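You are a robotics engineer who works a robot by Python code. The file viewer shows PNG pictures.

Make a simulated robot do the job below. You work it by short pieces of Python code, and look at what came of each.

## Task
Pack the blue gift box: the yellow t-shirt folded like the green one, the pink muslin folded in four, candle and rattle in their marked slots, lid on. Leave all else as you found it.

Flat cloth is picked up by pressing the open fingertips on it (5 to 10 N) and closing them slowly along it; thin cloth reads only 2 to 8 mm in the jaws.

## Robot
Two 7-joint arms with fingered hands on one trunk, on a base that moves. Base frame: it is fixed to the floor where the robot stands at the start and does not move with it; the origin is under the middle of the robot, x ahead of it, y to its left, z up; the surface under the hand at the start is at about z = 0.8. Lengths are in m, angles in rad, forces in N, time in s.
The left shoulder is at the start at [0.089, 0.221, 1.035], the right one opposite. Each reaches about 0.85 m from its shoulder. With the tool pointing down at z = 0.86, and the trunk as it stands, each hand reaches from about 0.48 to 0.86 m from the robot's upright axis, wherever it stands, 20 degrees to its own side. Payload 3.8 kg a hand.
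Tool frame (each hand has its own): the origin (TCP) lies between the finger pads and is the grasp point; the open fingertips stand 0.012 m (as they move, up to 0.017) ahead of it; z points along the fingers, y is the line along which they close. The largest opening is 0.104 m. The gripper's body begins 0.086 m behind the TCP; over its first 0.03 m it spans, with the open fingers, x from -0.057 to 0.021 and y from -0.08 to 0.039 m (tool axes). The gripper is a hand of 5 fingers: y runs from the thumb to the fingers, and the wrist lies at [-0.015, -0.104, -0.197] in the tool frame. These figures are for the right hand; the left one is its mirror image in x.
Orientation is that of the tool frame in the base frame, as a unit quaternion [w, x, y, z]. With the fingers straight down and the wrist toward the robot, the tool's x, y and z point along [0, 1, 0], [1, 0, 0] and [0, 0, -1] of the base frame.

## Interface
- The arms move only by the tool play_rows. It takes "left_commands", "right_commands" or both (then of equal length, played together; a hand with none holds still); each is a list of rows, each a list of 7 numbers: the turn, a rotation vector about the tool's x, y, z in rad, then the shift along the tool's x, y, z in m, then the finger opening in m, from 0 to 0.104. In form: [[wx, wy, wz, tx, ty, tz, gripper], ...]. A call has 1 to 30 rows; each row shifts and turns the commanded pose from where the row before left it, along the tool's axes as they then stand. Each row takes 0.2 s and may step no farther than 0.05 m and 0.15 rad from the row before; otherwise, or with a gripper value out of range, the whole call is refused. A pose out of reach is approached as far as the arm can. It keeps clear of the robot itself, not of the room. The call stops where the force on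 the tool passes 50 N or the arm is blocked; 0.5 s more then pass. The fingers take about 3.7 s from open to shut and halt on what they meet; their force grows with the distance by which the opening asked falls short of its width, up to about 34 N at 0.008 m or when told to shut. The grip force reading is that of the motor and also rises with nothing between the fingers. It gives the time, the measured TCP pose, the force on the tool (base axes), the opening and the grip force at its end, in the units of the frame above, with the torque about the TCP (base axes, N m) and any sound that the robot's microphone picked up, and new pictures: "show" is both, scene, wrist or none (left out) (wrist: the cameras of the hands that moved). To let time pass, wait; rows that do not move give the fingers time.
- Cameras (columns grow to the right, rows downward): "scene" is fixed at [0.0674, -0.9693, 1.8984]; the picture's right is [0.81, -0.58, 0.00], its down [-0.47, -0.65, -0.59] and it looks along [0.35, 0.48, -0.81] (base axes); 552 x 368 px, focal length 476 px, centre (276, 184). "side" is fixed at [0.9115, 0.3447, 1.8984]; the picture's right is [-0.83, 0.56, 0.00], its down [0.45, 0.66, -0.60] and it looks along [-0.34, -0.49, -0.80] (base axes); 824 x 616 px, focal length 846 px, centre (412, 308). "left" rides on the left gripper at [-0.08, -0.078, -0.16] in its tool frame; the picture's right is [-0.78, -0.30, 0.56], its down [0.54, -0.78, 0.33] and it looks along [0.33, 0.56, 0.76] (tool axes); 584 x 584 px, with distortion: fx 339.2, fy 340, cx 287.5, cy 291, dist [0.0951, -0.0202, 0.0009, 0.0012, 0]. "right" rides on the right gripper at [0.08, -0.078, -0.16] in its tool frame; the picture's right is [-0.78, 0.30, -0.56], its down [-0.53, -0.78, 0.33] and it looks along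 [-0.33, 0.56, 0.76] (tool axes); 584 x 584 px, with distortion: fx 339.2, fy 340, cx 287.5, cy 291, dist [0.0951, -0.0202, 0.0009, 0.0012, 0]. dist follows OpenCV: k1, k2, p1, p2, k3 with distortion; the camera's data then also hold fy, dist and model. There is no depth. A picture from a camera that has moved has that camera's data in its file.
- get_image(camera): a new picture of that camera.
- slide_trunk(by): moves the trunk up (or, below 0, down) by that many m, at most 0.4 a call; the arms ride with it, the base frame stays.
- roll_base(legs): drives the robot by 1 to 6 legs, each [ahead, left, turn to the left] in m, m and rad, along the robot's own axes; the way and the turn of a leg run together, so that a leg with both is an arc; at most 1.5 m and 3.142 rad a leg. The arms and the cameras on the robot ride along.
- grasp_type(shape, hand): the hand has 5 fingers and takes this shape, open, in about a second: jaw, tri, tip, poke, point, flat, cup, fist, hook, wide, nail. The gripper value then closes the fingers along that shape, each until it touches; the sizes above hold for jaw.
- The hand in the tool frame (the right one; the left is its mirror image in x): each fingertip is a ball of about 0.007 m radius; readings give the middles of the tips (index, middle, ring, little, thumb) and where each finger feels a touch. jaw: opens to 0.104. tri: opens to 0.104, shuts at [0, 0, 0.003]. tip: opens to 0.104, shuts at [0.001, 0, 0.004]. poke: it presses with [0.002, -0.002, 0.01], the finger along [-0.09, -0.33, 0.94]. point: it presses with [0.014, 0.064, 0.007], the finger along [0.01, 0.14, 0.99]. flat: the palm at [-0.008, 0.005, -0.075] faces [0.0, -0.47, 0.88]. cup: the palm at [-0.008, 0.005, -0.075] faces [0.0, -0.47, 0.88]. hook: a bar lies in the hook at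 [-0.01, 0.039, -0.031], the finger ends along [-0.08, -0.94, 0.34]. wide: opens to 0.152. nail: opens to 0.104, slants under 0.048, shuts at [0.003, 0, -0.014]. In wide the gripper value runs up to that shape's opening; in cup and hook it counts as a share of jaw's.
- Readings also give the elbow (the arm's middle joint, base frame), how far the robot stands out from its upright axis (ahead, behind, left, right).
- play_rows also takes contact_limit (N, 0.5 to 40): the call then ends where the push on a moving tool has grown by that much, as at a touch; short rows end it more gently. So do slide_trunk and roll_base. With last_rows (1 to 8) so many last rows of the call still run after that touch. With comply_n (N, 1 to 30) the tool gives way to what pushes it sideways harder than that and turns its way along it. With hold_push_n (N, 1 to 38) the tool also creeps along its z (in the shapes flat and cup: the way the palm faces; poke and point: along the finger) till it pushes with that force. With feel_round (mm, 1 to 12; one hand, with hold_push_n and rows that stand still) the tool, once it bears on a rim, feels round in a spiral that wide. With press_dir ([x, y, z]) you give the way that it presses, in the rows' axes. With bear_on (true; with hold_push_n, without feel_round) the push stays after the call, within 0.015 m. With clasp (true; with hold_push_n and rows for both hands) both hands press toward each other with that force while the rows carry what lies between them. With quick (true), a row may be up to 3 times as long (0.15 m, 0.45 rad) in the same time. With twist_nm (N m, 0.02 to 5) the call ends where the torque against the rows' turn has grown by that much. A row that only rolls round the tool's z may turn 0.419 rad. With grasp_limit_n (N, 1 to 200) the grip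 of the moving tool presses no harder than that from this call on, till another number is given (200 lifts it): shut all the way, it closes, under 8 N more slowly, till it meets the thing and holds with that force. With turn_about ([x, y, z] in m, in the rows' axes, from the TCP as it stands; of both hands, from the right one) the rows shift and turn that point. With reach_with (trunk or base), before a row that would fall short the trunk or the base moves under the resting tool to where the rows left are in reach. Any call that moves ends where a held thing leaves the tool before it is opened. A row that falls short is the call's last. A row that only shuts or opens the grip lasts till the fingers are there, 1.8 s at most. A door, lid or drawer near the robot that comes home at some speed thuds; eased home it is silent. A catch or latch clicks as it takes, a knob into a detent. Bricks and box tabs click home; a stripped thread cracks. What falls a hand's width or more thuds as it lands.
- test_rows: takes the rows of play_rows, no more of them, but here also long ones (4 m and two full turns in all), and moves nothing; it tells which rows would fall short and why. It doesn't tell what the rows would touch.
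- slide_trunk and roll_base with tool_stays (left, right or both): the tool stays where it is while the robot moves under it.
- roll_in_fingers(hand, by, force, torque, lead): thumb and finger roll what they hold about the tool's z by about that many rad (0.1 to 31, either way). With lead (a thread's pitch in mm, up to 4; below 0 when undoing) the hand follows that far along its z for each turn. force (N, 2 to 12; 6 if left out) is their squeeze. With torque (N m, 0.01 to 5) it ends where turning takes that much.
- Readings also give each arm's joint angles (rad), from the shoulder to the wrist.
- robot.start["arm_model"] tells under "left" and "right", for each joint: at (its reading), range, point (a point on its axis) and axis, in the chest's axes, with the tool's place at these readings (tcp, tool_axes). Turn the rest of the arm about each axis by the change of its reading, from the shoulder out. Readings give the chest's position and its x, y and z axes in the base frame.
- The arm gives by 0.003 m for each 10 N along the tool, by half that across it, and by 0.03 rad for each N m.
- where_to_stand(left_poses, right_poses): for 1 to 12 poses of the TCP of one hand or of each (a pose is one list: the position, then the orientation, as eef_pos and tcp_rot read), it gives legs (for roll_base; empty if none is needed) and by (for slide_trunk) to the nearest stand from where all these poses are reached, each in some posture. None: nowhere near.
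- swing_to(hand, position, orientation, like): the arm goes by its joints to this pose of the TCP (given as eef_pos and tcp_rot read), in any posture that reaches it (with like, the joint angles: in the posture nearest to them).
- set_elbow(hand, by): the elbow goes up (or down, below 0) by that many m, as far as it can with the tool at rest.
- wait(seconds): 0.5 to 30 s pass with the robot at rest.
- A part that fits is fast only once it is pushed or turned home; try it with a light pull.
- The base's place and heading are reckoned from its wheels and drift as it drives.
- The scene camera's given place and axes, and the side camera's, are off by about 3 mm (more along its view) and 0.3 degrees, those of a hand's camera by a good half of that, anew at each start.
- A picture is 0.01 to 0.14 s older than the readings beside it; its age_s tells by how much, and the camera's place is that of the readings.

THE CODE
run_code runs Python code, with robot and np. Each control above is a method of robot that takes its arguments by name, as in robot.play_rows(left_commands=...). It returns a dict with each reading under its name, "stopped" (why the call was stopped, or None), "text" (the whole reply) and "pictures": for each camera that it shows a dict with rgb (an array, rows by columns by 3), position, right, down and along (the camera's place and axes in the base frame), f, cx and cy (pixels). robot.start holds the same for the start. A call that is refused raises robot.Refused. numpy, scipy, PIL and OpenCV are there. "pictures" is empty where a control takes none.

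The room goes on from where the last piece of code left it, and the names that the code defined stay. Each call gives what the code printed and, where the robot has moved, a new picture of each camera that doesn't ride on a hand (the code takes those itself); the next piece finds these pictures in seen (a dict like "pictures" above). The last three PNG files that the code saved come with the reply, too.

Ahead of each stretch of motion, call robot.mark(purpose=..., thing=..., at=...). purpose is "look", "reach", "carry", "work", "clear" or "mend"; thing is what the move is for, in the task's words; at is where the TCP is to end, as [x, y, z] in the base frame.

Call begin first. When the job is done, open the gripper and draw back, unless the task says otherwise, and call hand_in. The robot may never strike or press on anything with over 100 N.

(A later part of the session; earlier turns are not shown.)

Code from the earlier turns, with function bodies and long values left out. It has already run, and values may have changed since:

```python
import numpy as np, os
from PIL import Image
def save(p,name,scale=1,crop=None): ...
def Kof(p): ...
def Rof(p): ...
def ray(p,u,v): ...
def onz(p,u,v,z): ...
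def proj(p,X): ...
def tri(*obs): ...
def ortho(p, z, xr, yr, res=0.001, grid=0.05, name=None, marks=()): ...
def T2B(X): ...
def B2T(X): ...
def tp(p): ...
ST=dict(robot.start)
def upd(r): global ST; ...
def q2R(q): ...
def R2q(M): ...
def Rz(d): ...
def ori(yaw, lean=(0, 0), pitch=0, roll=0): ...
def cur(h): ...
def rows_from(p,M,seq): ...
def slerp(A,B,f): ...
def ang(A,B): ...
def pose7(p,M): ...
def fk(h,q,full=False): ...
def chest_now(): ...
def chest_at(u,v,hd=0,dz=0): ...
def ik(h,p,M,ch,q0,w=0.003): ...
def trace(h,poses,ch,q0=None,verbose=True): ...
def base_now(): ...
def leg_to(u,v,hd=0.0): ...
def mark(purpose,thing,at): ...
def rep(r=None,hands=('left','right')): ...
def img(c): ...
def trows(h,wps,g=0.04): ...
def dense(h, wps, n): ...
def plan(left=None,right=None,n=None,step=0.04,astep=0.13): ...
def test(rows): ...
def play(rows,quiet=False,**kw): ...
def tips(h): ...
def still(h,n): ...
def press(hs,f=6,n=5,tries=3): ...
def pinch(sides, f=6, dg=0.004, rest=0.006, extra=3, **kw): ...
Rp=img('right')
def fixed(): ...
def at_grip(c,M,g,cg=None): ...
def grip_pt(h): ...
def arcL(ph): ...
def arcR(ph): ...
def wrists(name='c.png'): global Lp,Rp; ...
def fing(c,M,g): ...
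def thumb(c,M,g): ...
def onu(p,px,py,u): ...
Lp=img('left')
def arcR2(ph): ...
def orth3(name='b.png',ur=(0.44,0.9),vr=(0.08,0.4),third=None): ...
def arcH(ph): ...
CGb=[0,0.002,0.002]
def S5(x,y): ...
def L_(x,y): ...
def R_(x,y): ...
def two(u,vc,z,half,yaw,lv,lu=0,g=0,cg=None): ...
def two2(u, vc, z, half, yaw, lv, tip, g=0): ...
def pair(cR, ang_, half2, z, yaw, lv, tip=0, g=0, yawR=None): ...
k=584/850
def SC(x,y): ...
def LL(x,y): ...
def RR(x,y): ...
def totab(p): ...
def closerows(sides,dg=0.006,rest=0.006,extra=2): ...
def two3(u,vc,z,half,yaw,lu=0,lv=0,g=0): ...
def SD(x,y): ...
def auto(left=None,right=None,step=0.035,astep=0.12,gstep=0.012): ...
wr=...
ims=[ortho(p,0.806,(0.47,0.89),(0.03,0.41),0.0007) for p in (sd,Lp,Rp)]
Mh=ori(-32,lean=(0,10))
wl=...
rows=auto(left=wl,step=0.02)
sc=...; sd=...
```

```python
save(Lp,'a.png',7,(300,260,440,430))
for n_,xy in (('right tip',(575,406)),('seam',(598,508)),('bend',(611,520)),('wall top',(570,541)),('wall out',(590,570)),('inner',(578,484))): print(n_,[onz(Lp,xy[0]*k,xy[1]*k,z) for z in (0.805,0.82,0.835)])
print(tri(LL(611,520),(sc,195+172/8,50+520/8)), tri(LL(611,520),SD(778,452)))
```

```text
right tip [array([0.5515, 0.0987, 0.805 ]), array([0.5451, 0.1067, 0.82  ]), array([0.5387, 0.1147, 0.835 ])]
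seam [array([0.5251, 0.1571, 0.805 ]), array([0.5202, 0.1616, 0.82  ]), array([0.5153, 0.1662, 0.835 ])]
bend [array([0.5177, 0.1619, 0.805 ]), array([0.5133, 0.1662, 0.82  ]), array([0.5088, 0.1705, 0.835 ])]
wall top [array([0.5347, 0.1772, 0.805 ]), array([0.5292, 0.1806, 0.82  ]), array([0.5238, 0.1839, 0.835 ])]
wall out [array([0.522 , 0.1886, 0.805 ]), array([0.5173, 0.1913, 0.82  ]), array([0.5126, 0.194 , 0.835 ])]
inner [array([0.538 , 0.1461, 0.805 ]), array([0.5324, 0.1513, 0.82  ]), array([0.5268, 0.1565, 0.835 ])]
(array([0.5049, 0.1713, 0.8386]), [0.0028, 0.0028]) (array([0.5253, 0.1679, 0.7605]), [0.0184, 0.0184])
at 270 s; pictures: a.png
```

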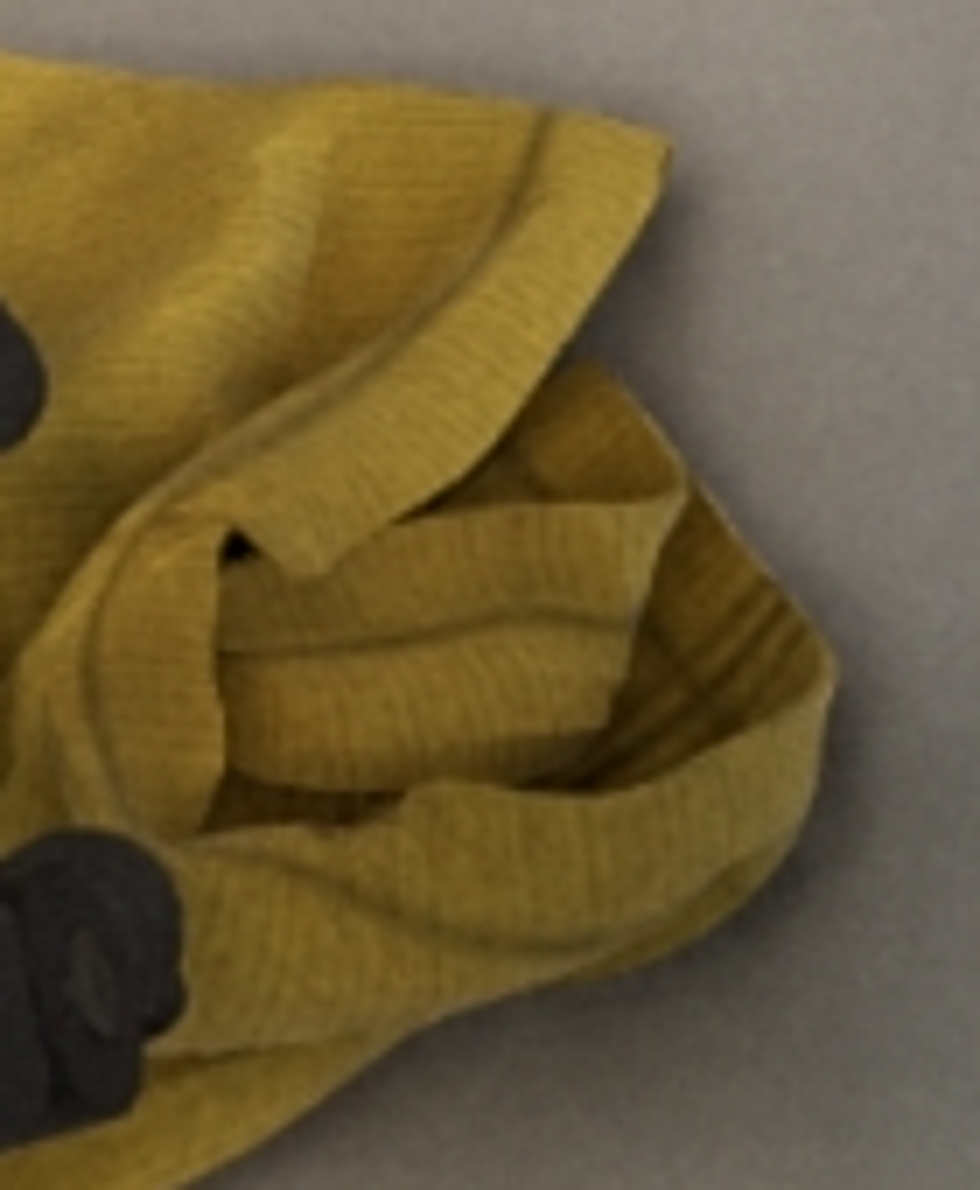

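```python
Mh=ori(-25,lean=(4,-4))
c=np.array([0.508,0.170,0.856])
wl=[at_grip(c+[0.01,0.008,0.025],Mh,0.022,CGb),at_grip(c,Mh,0.02,CGb)]
rows=auto(left=wl,step=0.025)
if test(rows):
    mark('mend','yellow t-shirt',wl[-1][0])
    play(rows)
    Lp0=Lp
    wrists(); sc,sd=fixed()
    print(tips('left')); save(sc,'b.png',8,(195,50,335,150))
```

```text
rows 6 | every row is in reach
left p [0.5058 0.1711 0.858 ] z [-0.07  0.07 -0.99] y [ 0.91 -0.41 -0.1 ] F [-0.2 -0.2 -0.5] open 0.0194 gf 0.1 q [ 1.65  0.41 -1.31  2.29  0.98 -1.75  1.3 ] elb [0.5  0.53 0.98]
  > t: 271.7
  > left joints allow a turn about the tool's z of: [2.269, -2.094]
[[0.5184 0.159  0.8523]
 [0.5253 0.1746 0.8526]
 [0.532  0.1888 0.857 ]
 [0.543  0.2011 0.8694]
 [0.489  0.1794 0.857 ]]
at 272 s; pictures: scene, side, c.png, b.png
```

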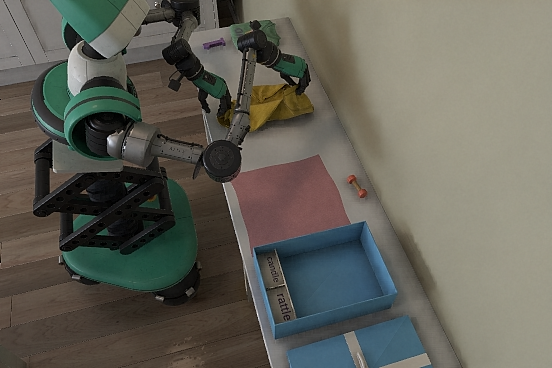

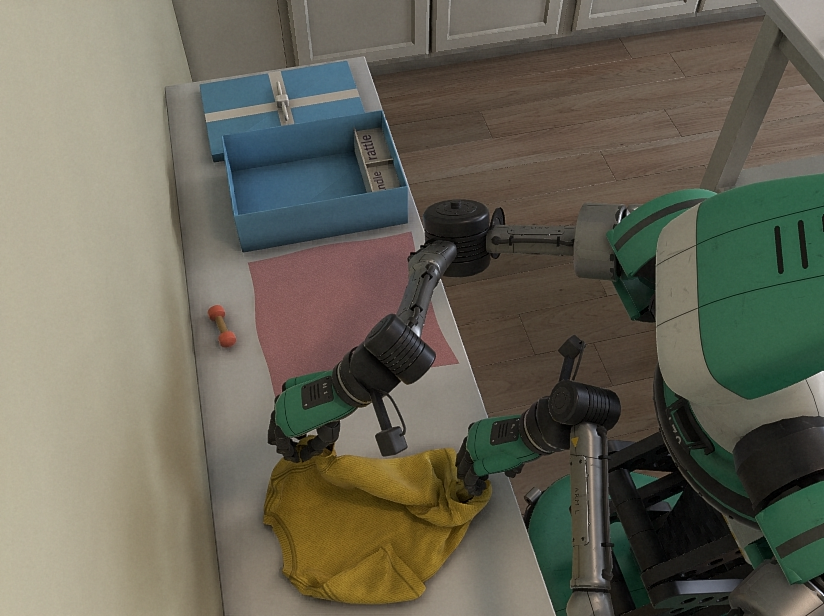

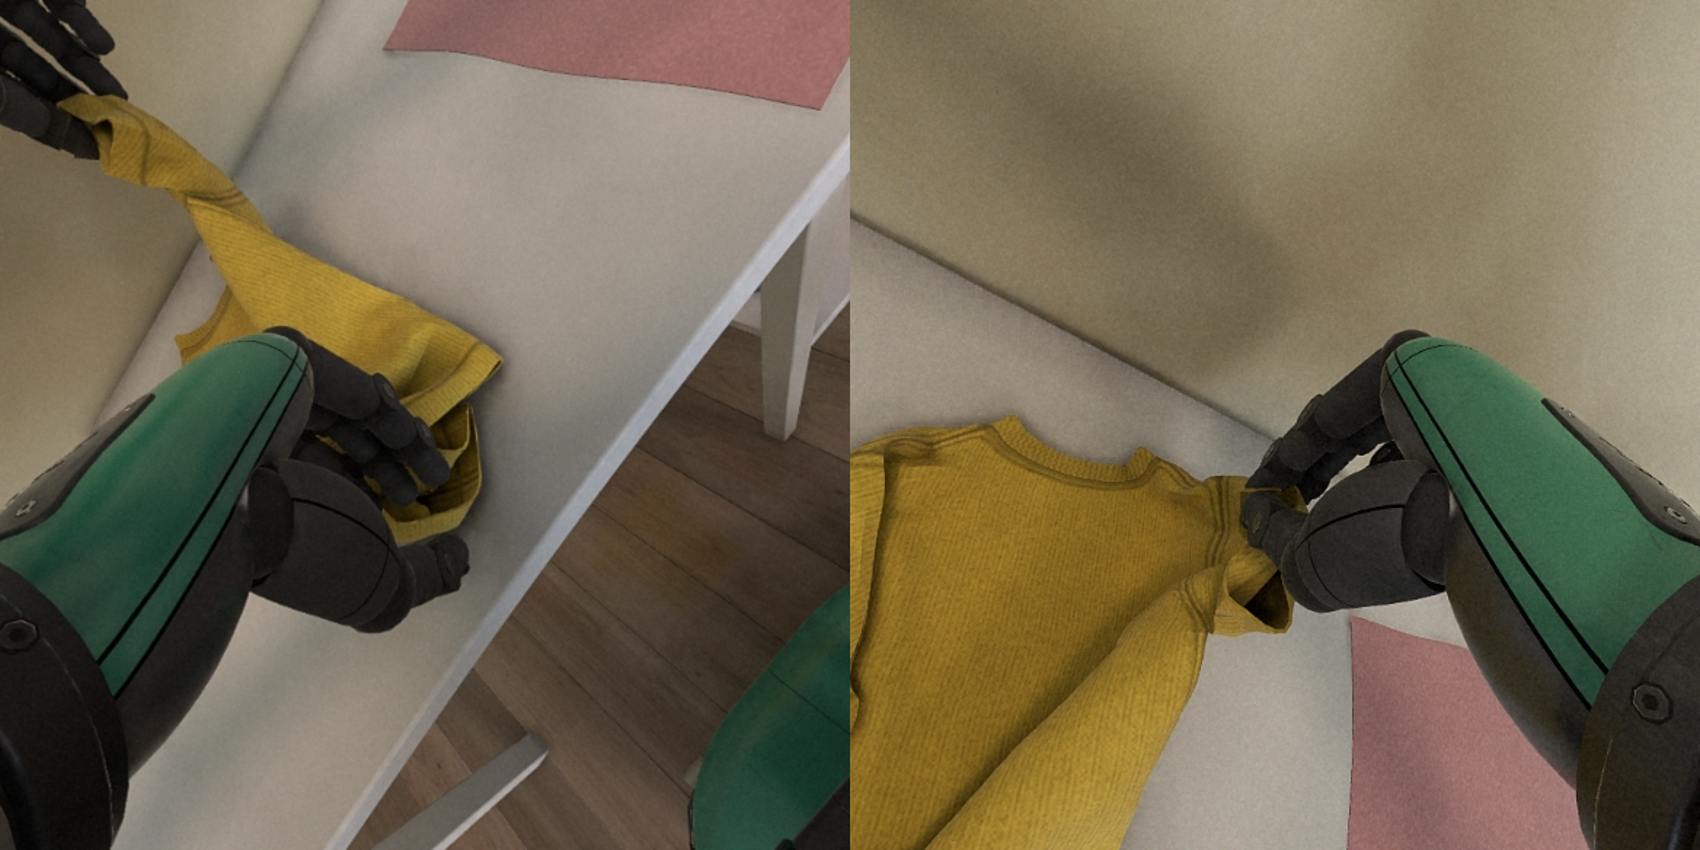

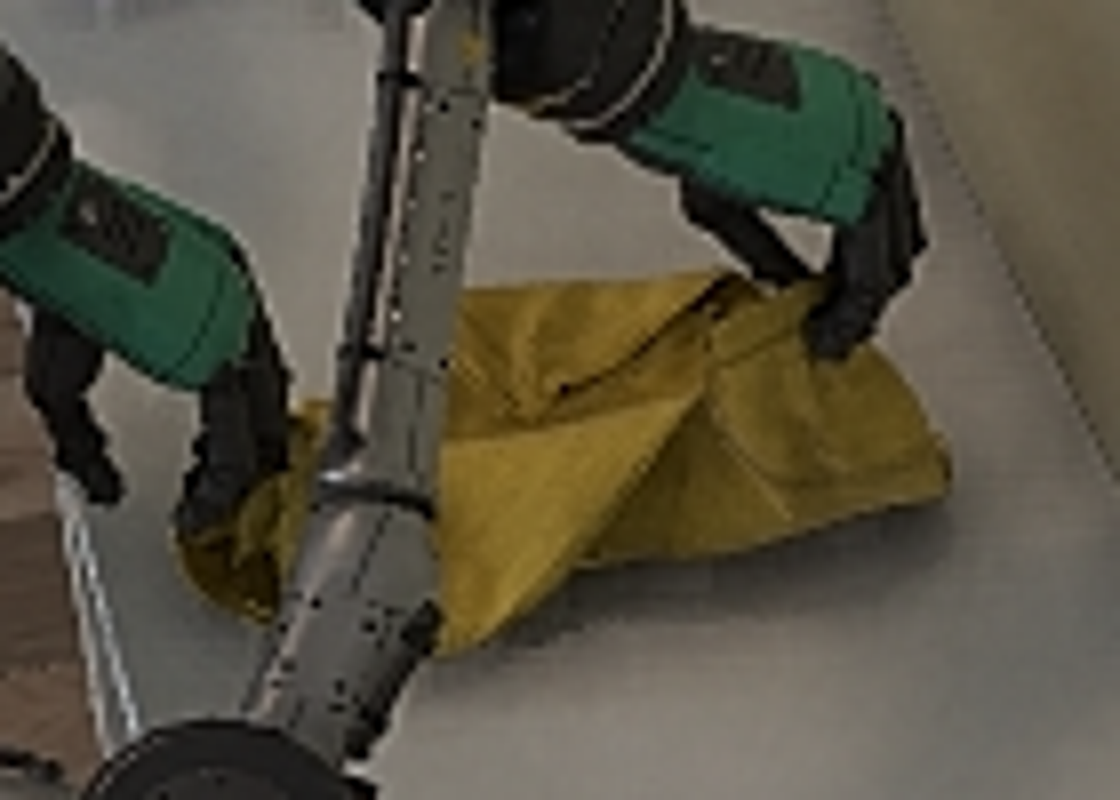

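```python
save(Lp,'a.png',8,(250,260,360,390))
print('bend',tri((Lp0,611*k,520*k),LL(469,503)))
print('inner tip',tri((Lp0,578*k,484*k),LL(470,445)))
print('front end',tri((Lp0,563*k,454*k),LL(471,406)))
print('right tip',tri((Lp0,575*k,406*k),LL(503,360)))
```

```text
bend (array([0.5135, 0.166 , 0.8195]), [0.0001, 0.0001])
inner tip (array([0.5378, 0.1463, 0.8056]), [0.0, 0.0])
front end (array([0.5505, 0.1299, 0.805 ]), [0.0, 0.0])
right tip (array([0.5485, 0.1017, 0.809 ]), [0.0013, 0.0013])
at 272 s; pictures: a.png
```

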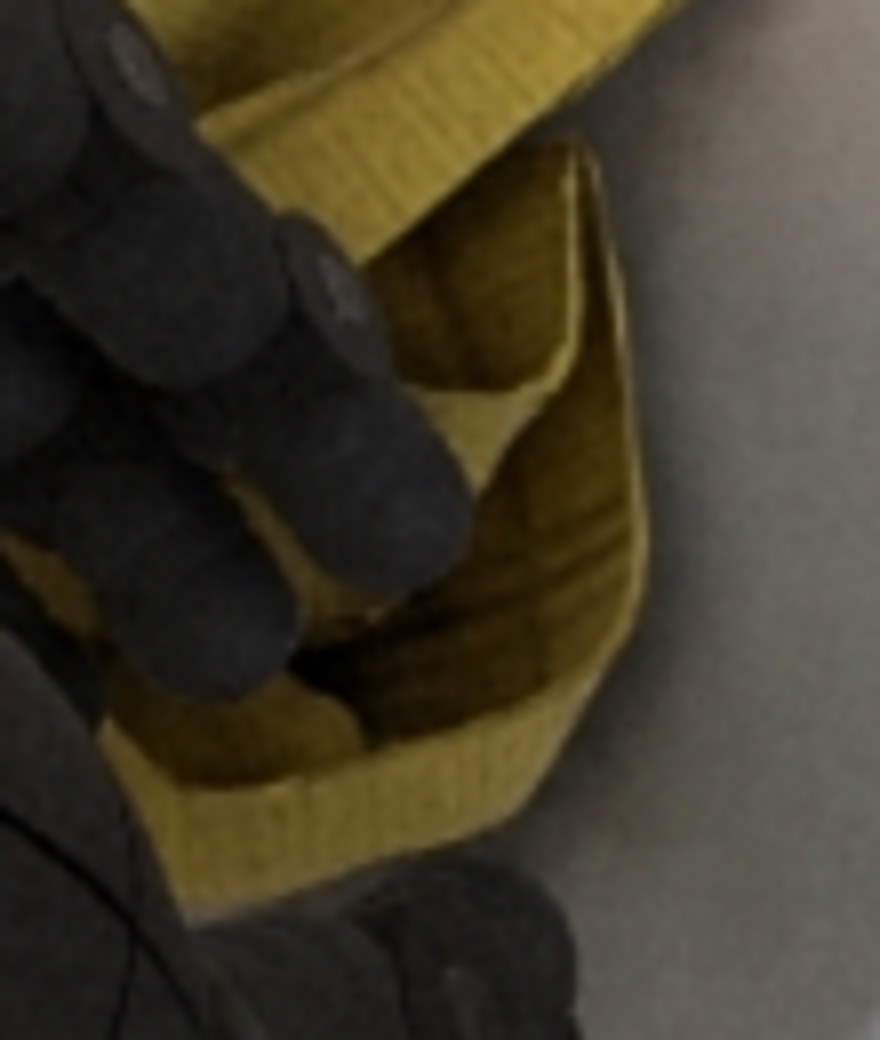

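```python
Mh=ori(-35,lean=(2,-3))
wl=[fing([0.524,0.159,0.835],Mh,0.02),fing([0.526,0.158,0.8125],Mh,0.02)]
rows=auto(left=wl,step=0.012)
if test(rows):
    mark('mend','yellow t-shirt',wl[-1][0])
    play(rows,quiet=True); print(tips('left'),ST['left_ft_force'])
    pinch({'left':-0.3},f=3)
    print(tips('left'))
    wrists()
```

```text
rows 4 | every row is in reach
[[0.5231 0.1536 0.8123]
 [0.5327 0.1676 0.8124]
 [0.5417 0.1806 0.8166]
 [0.5545 0.191  0.8289]
 [0.4977 0.179  0.8158]] [-0.3, -0.1, -0.2]
left p [0.5112 0.1688 0.8131] z [-0.04  0.05 -1.  ] y [ 0.82 -0.57 -0.06] F [ 0.8 -0.   2.8] open 0.0023 gf 25.0 q [ 1.55  0.51 -1.39  2.32  0.85 -1.54  1.12] elb [0.48 0.55 0.96]
  > t: 276.0
  > left_mean force: [-0.4, -0.15, 3.3]
  > right_mean force: [-0.01, 0.11, 0.49]
  > left joints allow a turn about the tool's z of: [4.014, -2.269]
[[0.5115 0.1575 0.8094]
 [0.5217 0.1751 0.8113]
 [0.5309 0.1876 0.813 ]
 [0.5421 0.2003 0.8255]
 [0.5157 0.1663 0.8148]]
at 276 s; pictures: scene, side, c.png
```

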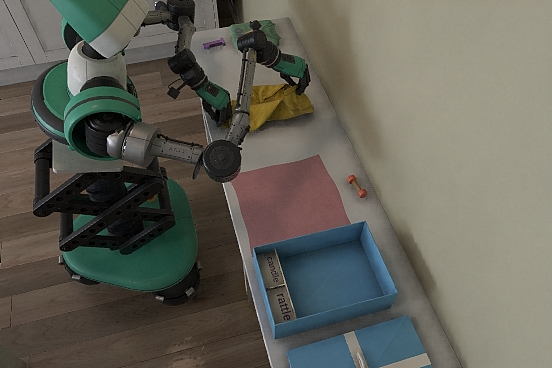

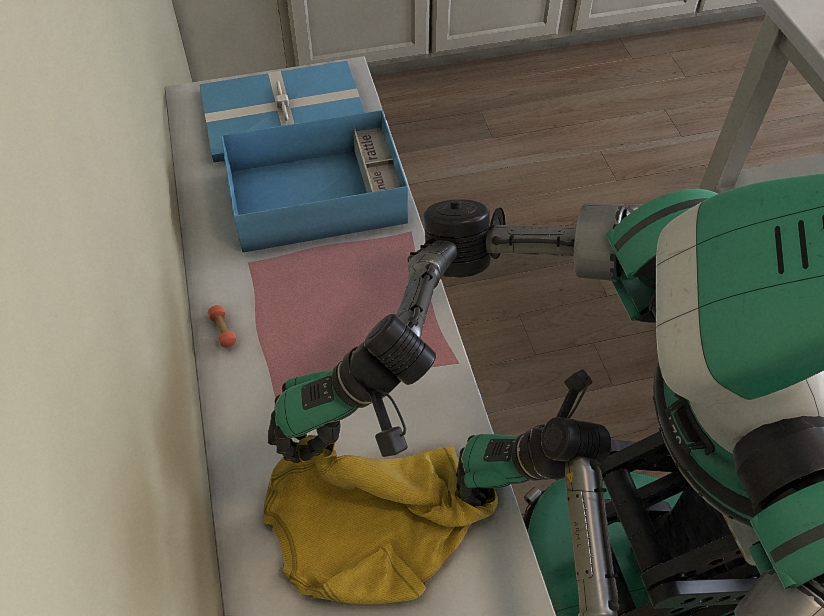

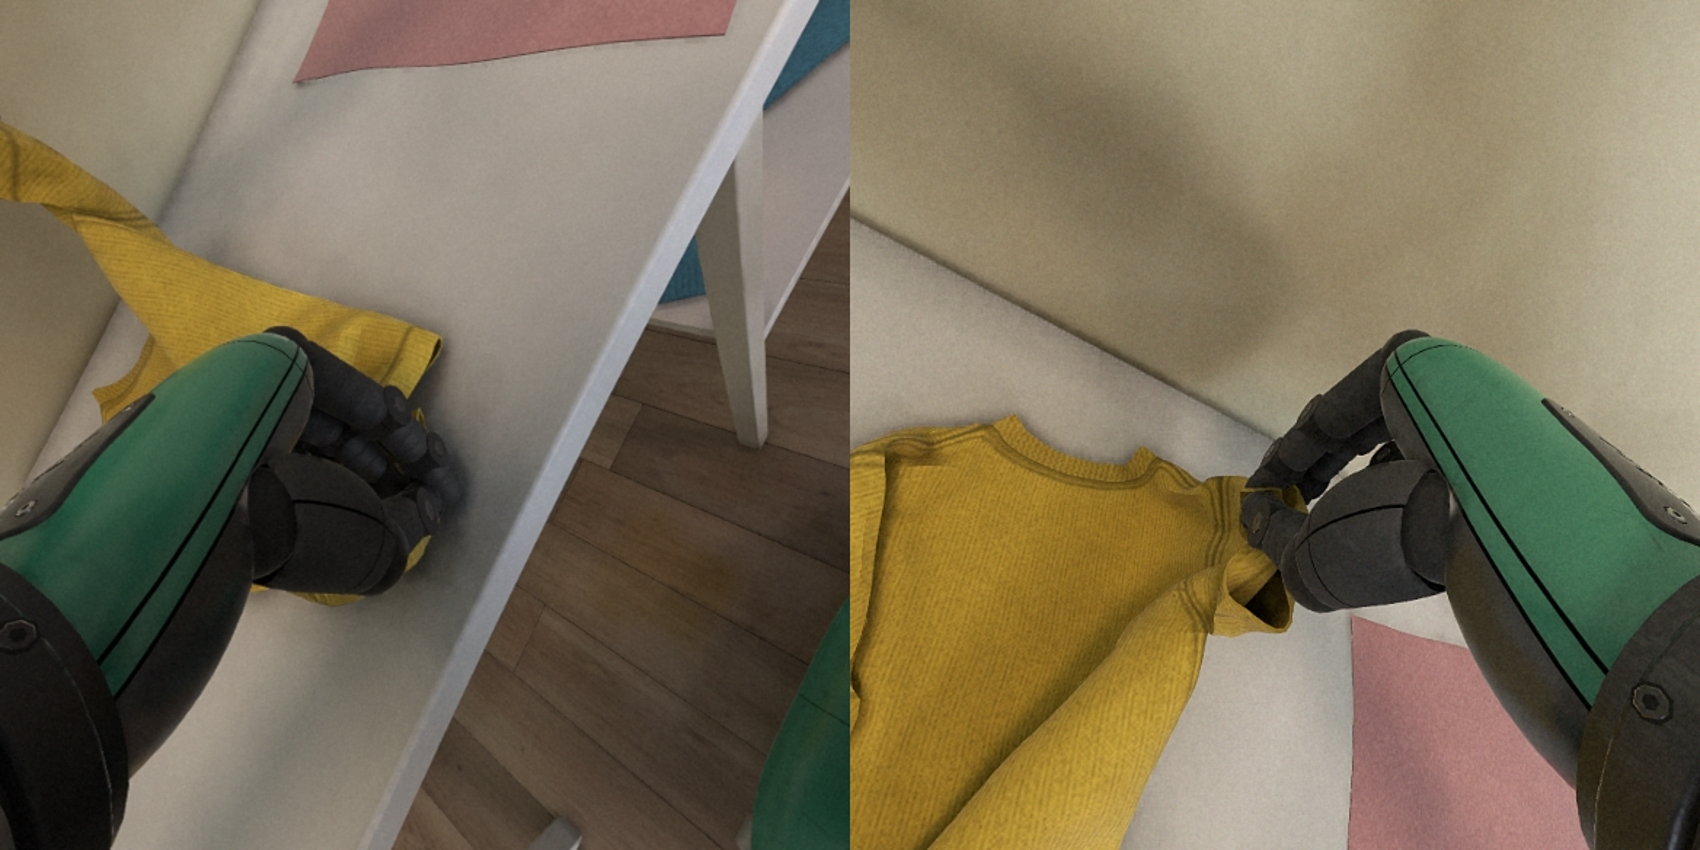

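```python
wl=[at_grip([0.512,0.19,0.845],ori(-40,lean=(2,0)),0,CGb),at_grip([0.53,0.30,0.855],ori(-55,lean=(2,8)),0,CGb)]
wr=[at_grip([0.755,0.124,0.928],ori(-8,lean=(-5,0)),0,CGb),at_grip([0.772,0.115,0.92],ori(-8,lean=(-5,0)),0,CGb)]
rows=auto(left=wl,right=wr,step=0.022)
if test(rows):
    mark('mend','yellow t-shirt',wl[-1][0])
    play(rows)
    wrists(); sc,sd=fixed()
    save(sd,'a.png',2.5,(170,330,530,616)); save(sc,'b.png',8,(195,50,335,150))
```

```text
rows 7 | every row is in reach
STOPPED: stopped in row 3 (left hand): the held thing left the tool; the commanded pose is now the measured one
left p [0.5105 0.2065 0.8499] z [-0.03 -0.02 -1.  ] y [ 0.73 -0.68 -0.  ] F [-0.4  0.2 -0.9] open 0.002 gf 25.9 q [ 1.53  0.74 -1.24  2.44  1.02 -1.39  0.9 ] elb [0.45 0.61 0.97]
right p [0.7556 0.1234 0.9296] z [ 0.09  0.   -1.  ] y [ 0.99 -0.14  0.09] F [-0.1  0.3  0.5] open 0.0049 gf 25.4 q [ 1.6   0.54 -1.03  1.75  0.72 -1.68  1.06] elb [ 0.47 -0.13  0.98]
  > t: 277.1
  > left joints allow a turn about the tool's z of: [3.84, -2.618]
  > right joints allow a turn about the tool's z of: [1.92, -2.443]
  > stopped in row 3 (left hand): the held thing left the tool; the commanded pose is now the measured one
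at 278 s; pictures: scene, side, c.png, a.png, b.png
```

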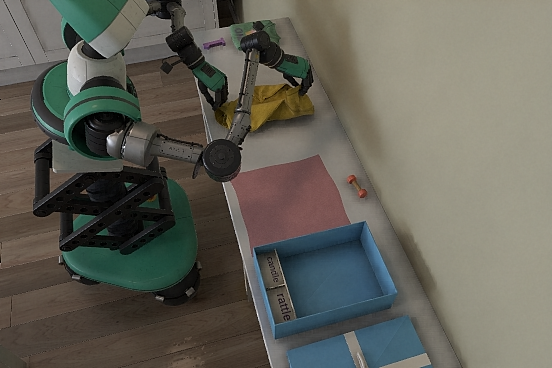

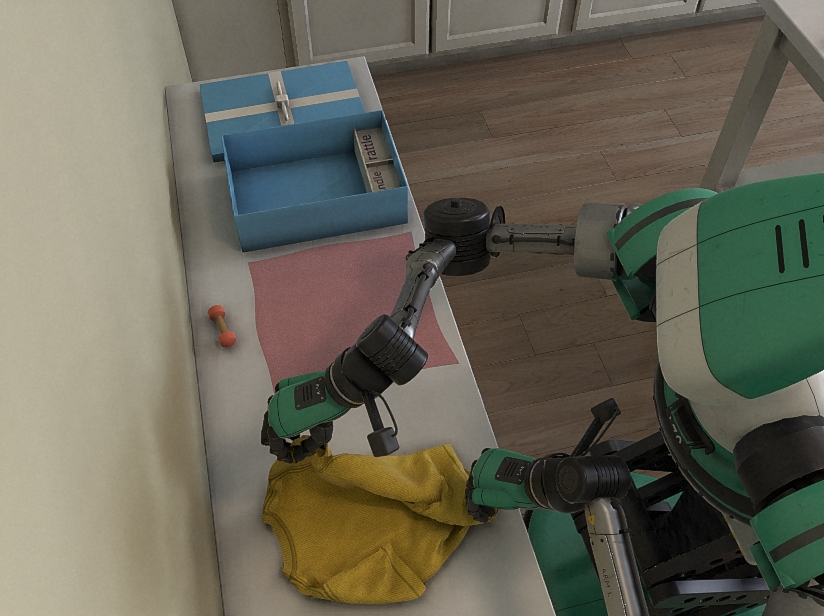

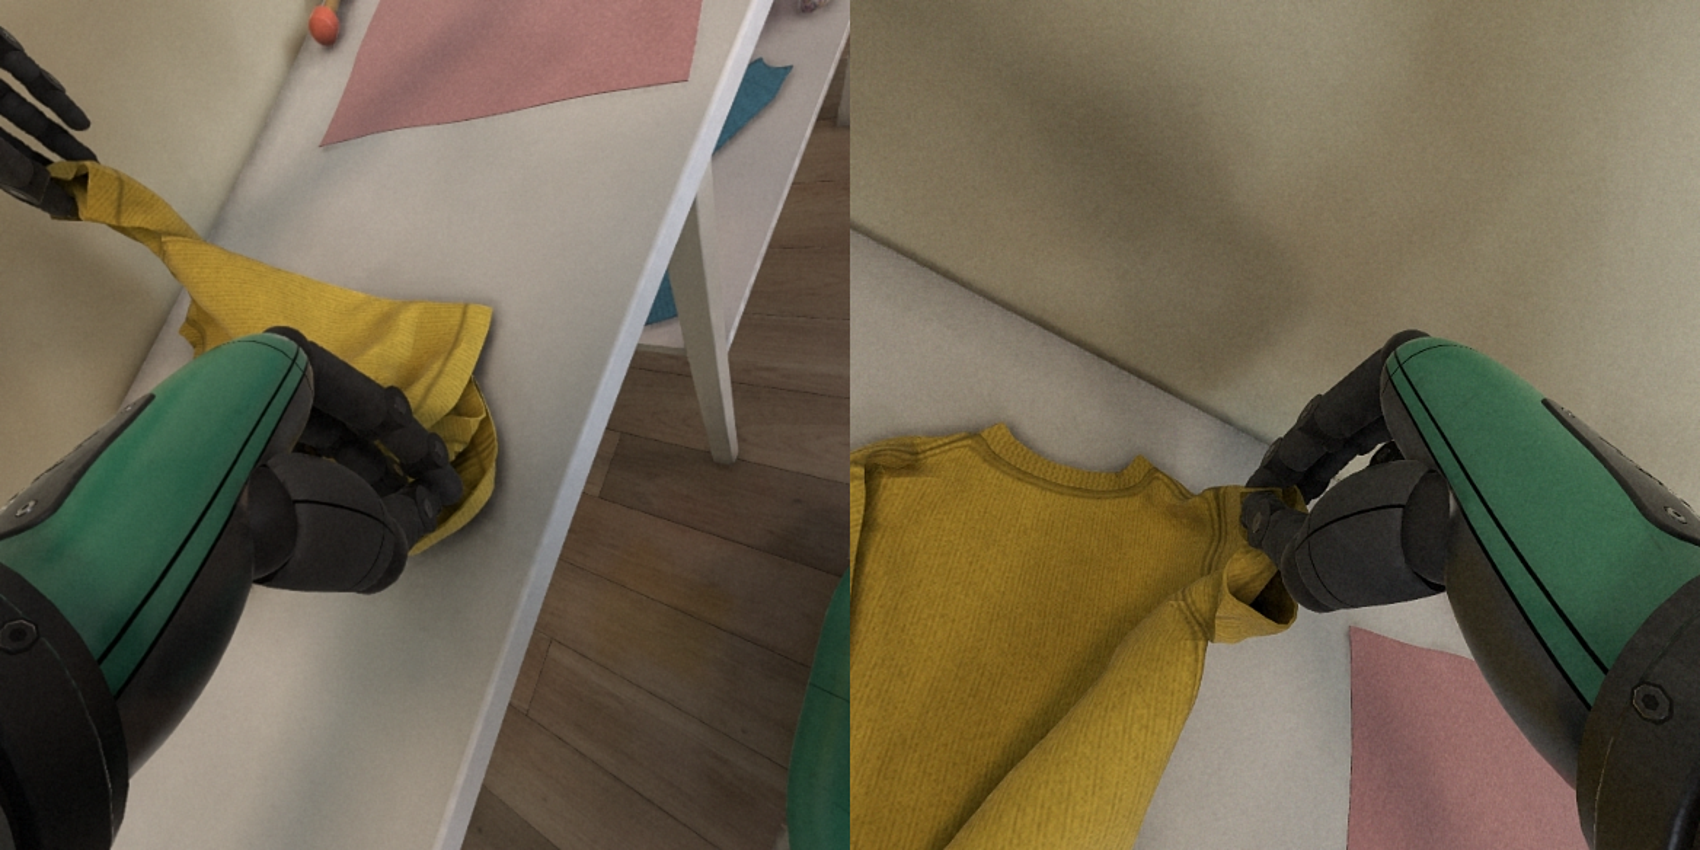

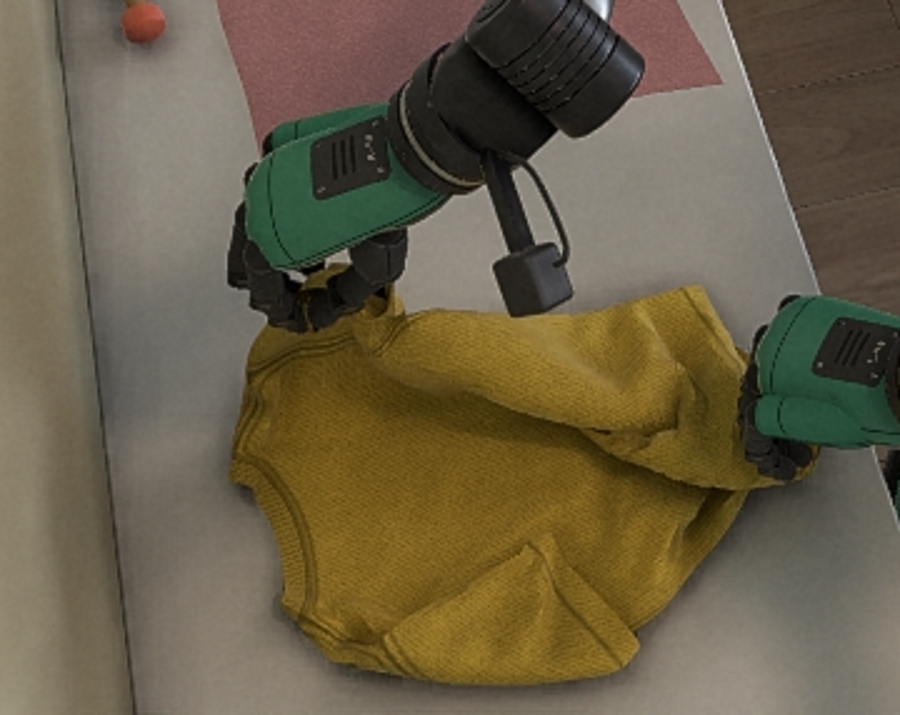

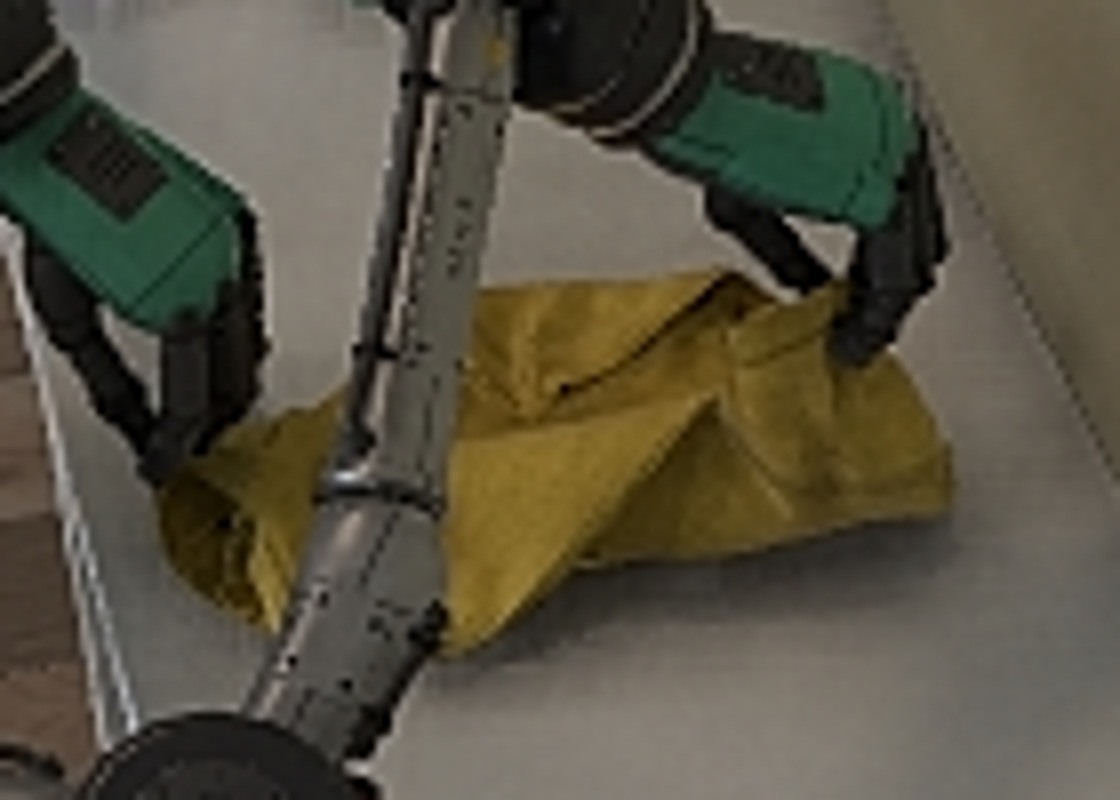

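```python
Mh=ori(-70,lean=(0,4))
wl=[at_grip([0.515,0.225,0.875],ori(-55,lean=(0,4)),0.025,CGb),at_grip([0.53,0.225,0.875],Mh,0.042,CGb)]
rows=auto(left=wl,step=0.025)
if test(rows):
    mark('mend','yellow t-shirt',wl[-1][0])
    play(rows)
    Lp0=Lp
    wrists(); sc,sd=fixed()
    save(sd,'a.png',2.5,(170,330,530,616)); save(sc,'b.png',8,(195,50,335,150))
```

```text
rows 5 | every row is in reach
left p [0.5299 0.227  0.8775] z [ 0.   -0.07 -1.  ] y [ 0.34 -0.94  0.07] F [-0.5 -0.1 -0.2] open 0.0412 gf 0.0 q [ 1.5   0.89 -1.1   2.32  1.44 -1.15  0.17] elb [0.42 0.65 0.98]
  > t: 279.4
  > left joints allow a turn about the tool's z of: [2.269, -3.316]
at 279 s; pictures: scene, side, c.png, a.png, b.png
```

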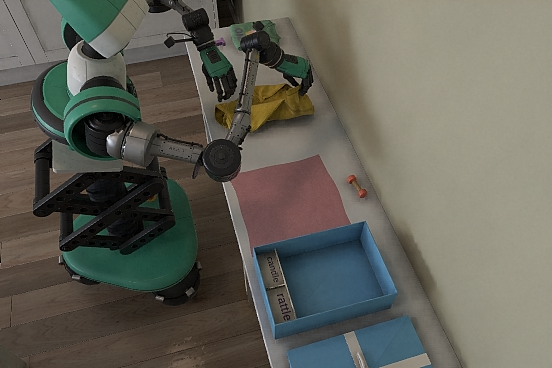

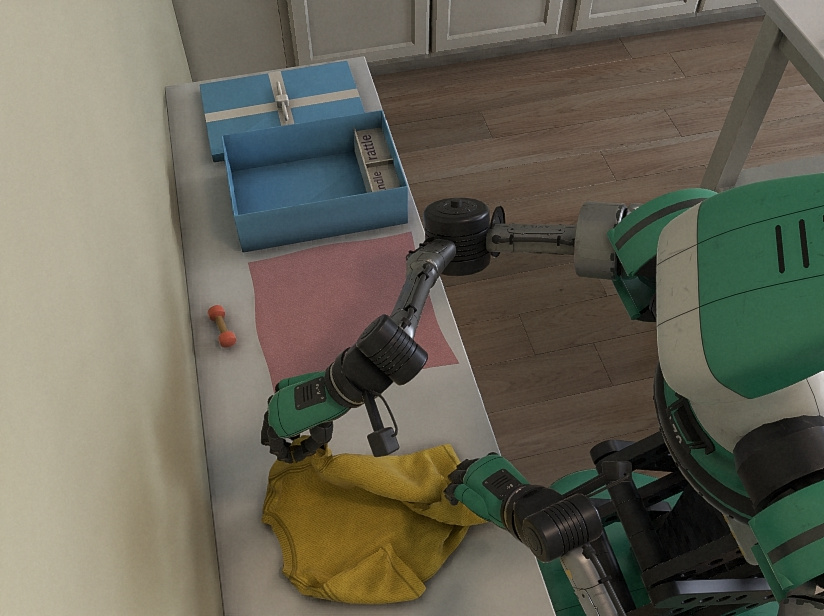

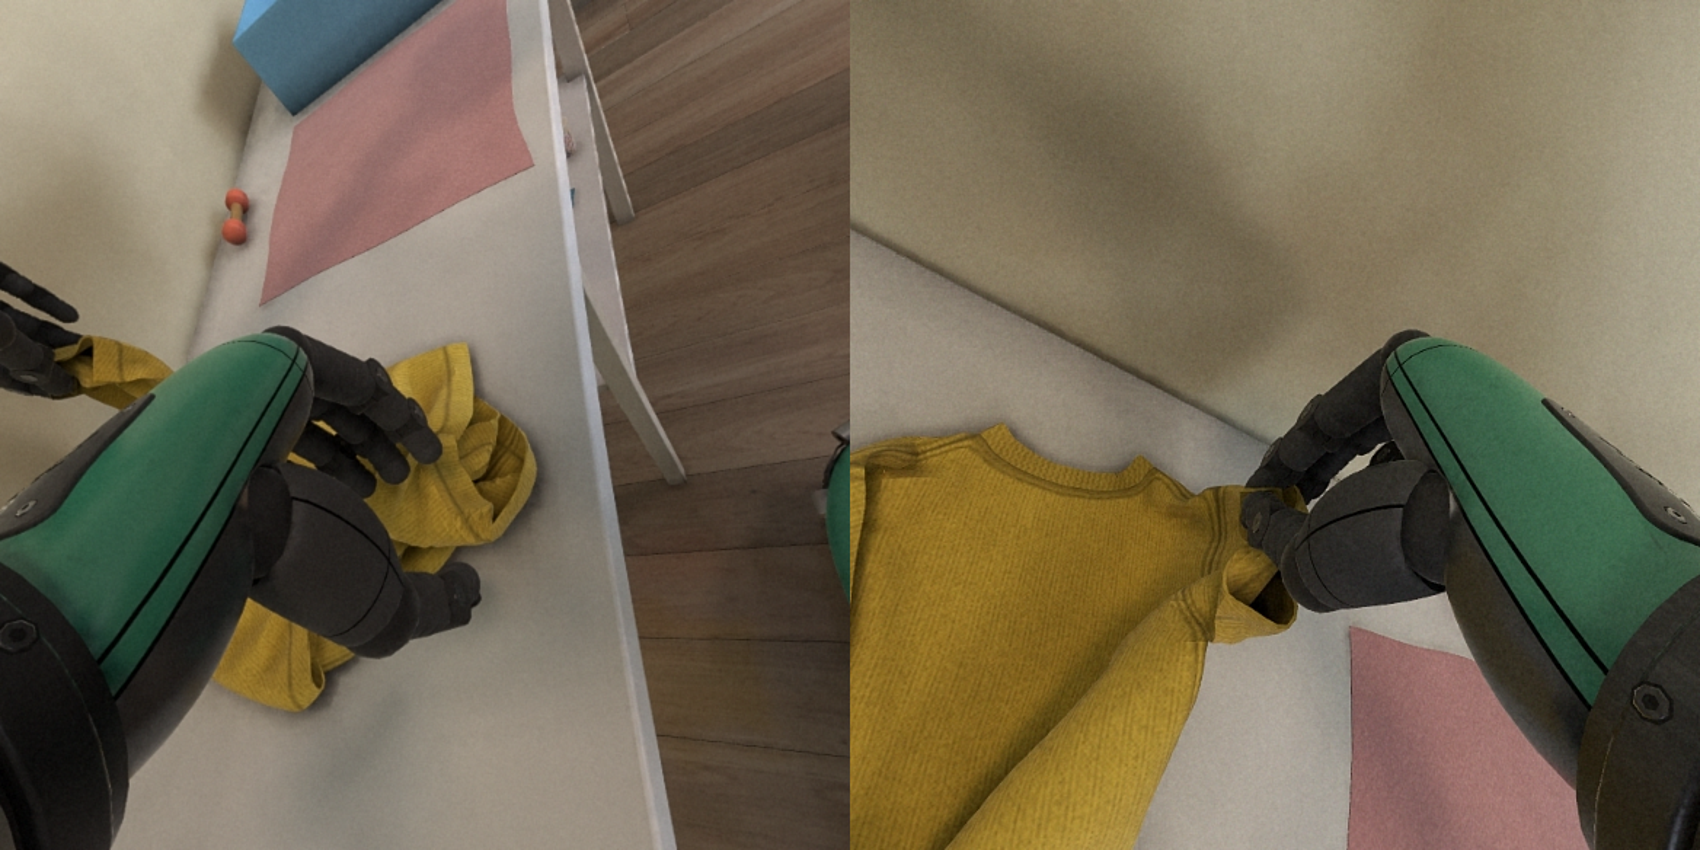

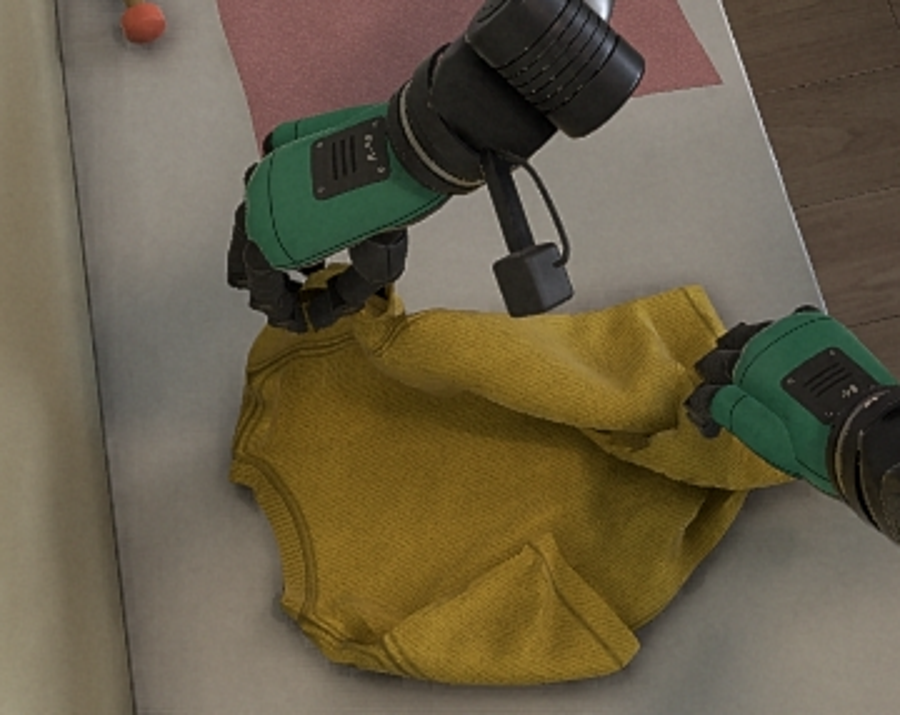

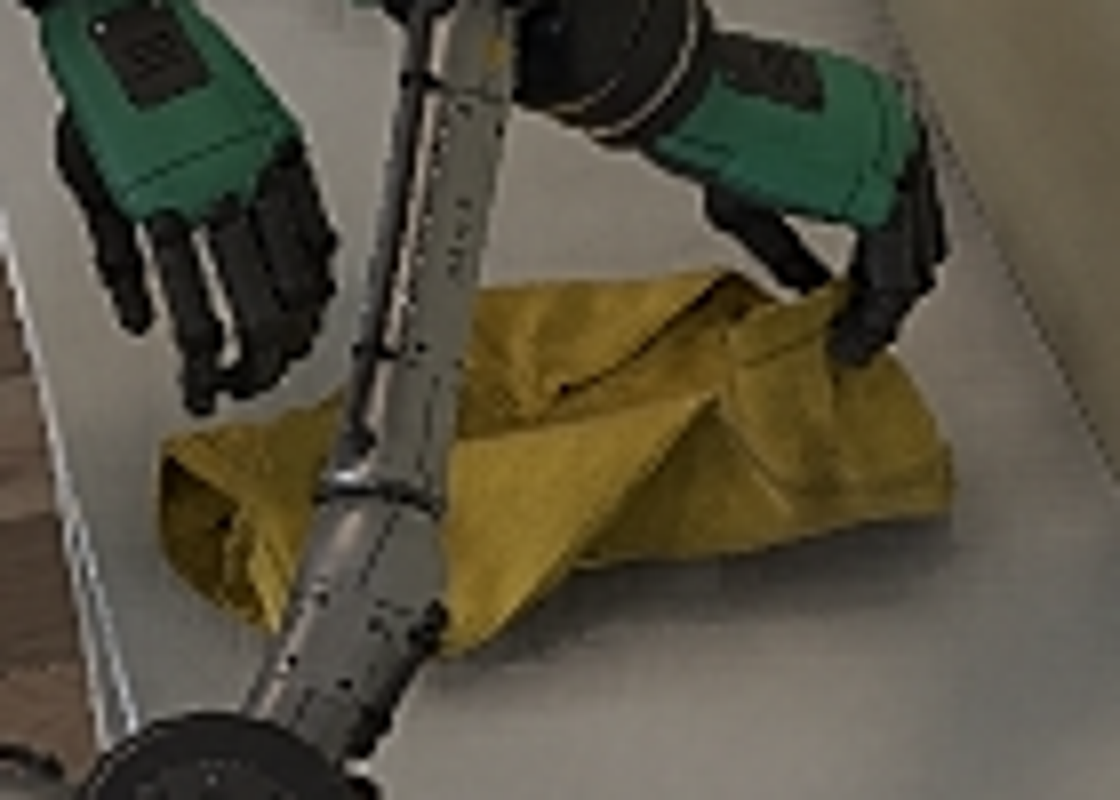

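```python
ML=ori(-62,lean=(0,3))
pc=np.array([0.715,0.252,0.8175])
wl=[at_grip([0.62,0.25,0.885],ML,0.03,CGb),at_grip(pc+[-0.005,0,0.035],ML,0.024,CGb),at_grip(pc,ML,0.024,CGb)]
wr=[at_grip([0.757,0.11,0.925],ori(-10,lean=(-5,-4)),0,CGb),at_grip([0.758,0.095,0.912],ori(-12,lean=(-5,-8)),0,CGb),at_grip([0.758,0.085,0.90],ori(-14,lean=(-5,-10)),0,CGb)]
rows=auto(left=wl,right=wr,step=0.03)
if test(rows):
    mark('mend','yellow t-shirt',wl[-1][0])
    play(rows,quiet=True)
    press(['left'],f=4,n=3)
    p,M=cur('left')
    wl=[(p+[0.012,0.062,0.0003],Rz(-8)@M,0.024)]
    wr=[at_grip([0.755,0.058,0.835],ori(-25,lean=(-5,-14)),0,CGb)]
    rows=auto(left=wl,right=wr,step=0.014)
    if test(rows):
        play(rows)
    wrists(); sc,sd=fixed()
    save(sd,'a.png',2.5,(170,330,530,616)); save(sc,'b.png',8,(195,50,335,150))
```

```text
rows 8 | every row is in reach
left p [0.7139 0.2532 0.8168] z [ 0.   -0.05 -1.  ] y [ 0.47 -0.88  0.04] F [ 0.9 -0.7  5.7] open 0.0171 gf 1.0 q [ 1.49  0.68 -1.17  1.65  1.45 -1.08 -0.21] elb [0.45 0.6  0.96]
rows 6 | every row is in reach
left p [0.7252 0.3146 0.8169] z [-0.   -0.05 -1.  ] y [ 0.34 -0.94  0.05] F [-0.4 -1.9  6.2] open 0.0171 gf 0.9 q [ 1.45  0.75 -1.09  1.54  1.64 -1.16 -0.56] elb [0.44 0.62 0.96]
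right p [0.7532 0.0584 0.8366] z [ 0.09  0.24 -0.97] y [ 0.9  -0.43 -0.03] F [0.2 0.6 0.2] open 0.0049 gf 25.0 q [ 1.31  0.75 -0.94  1.84  0.7  -1.51  1.36] elb [ 0.42 -0.19  0.93]
  > t: 285.2
  > left joints allow a turn about the tool's z of: [1.571, -3.665]
  > right joints allow a turn about the tool's z of: [2.269, -2.967]
at 285 s; pictures: scene, side, c.png, a.png, b.png
```

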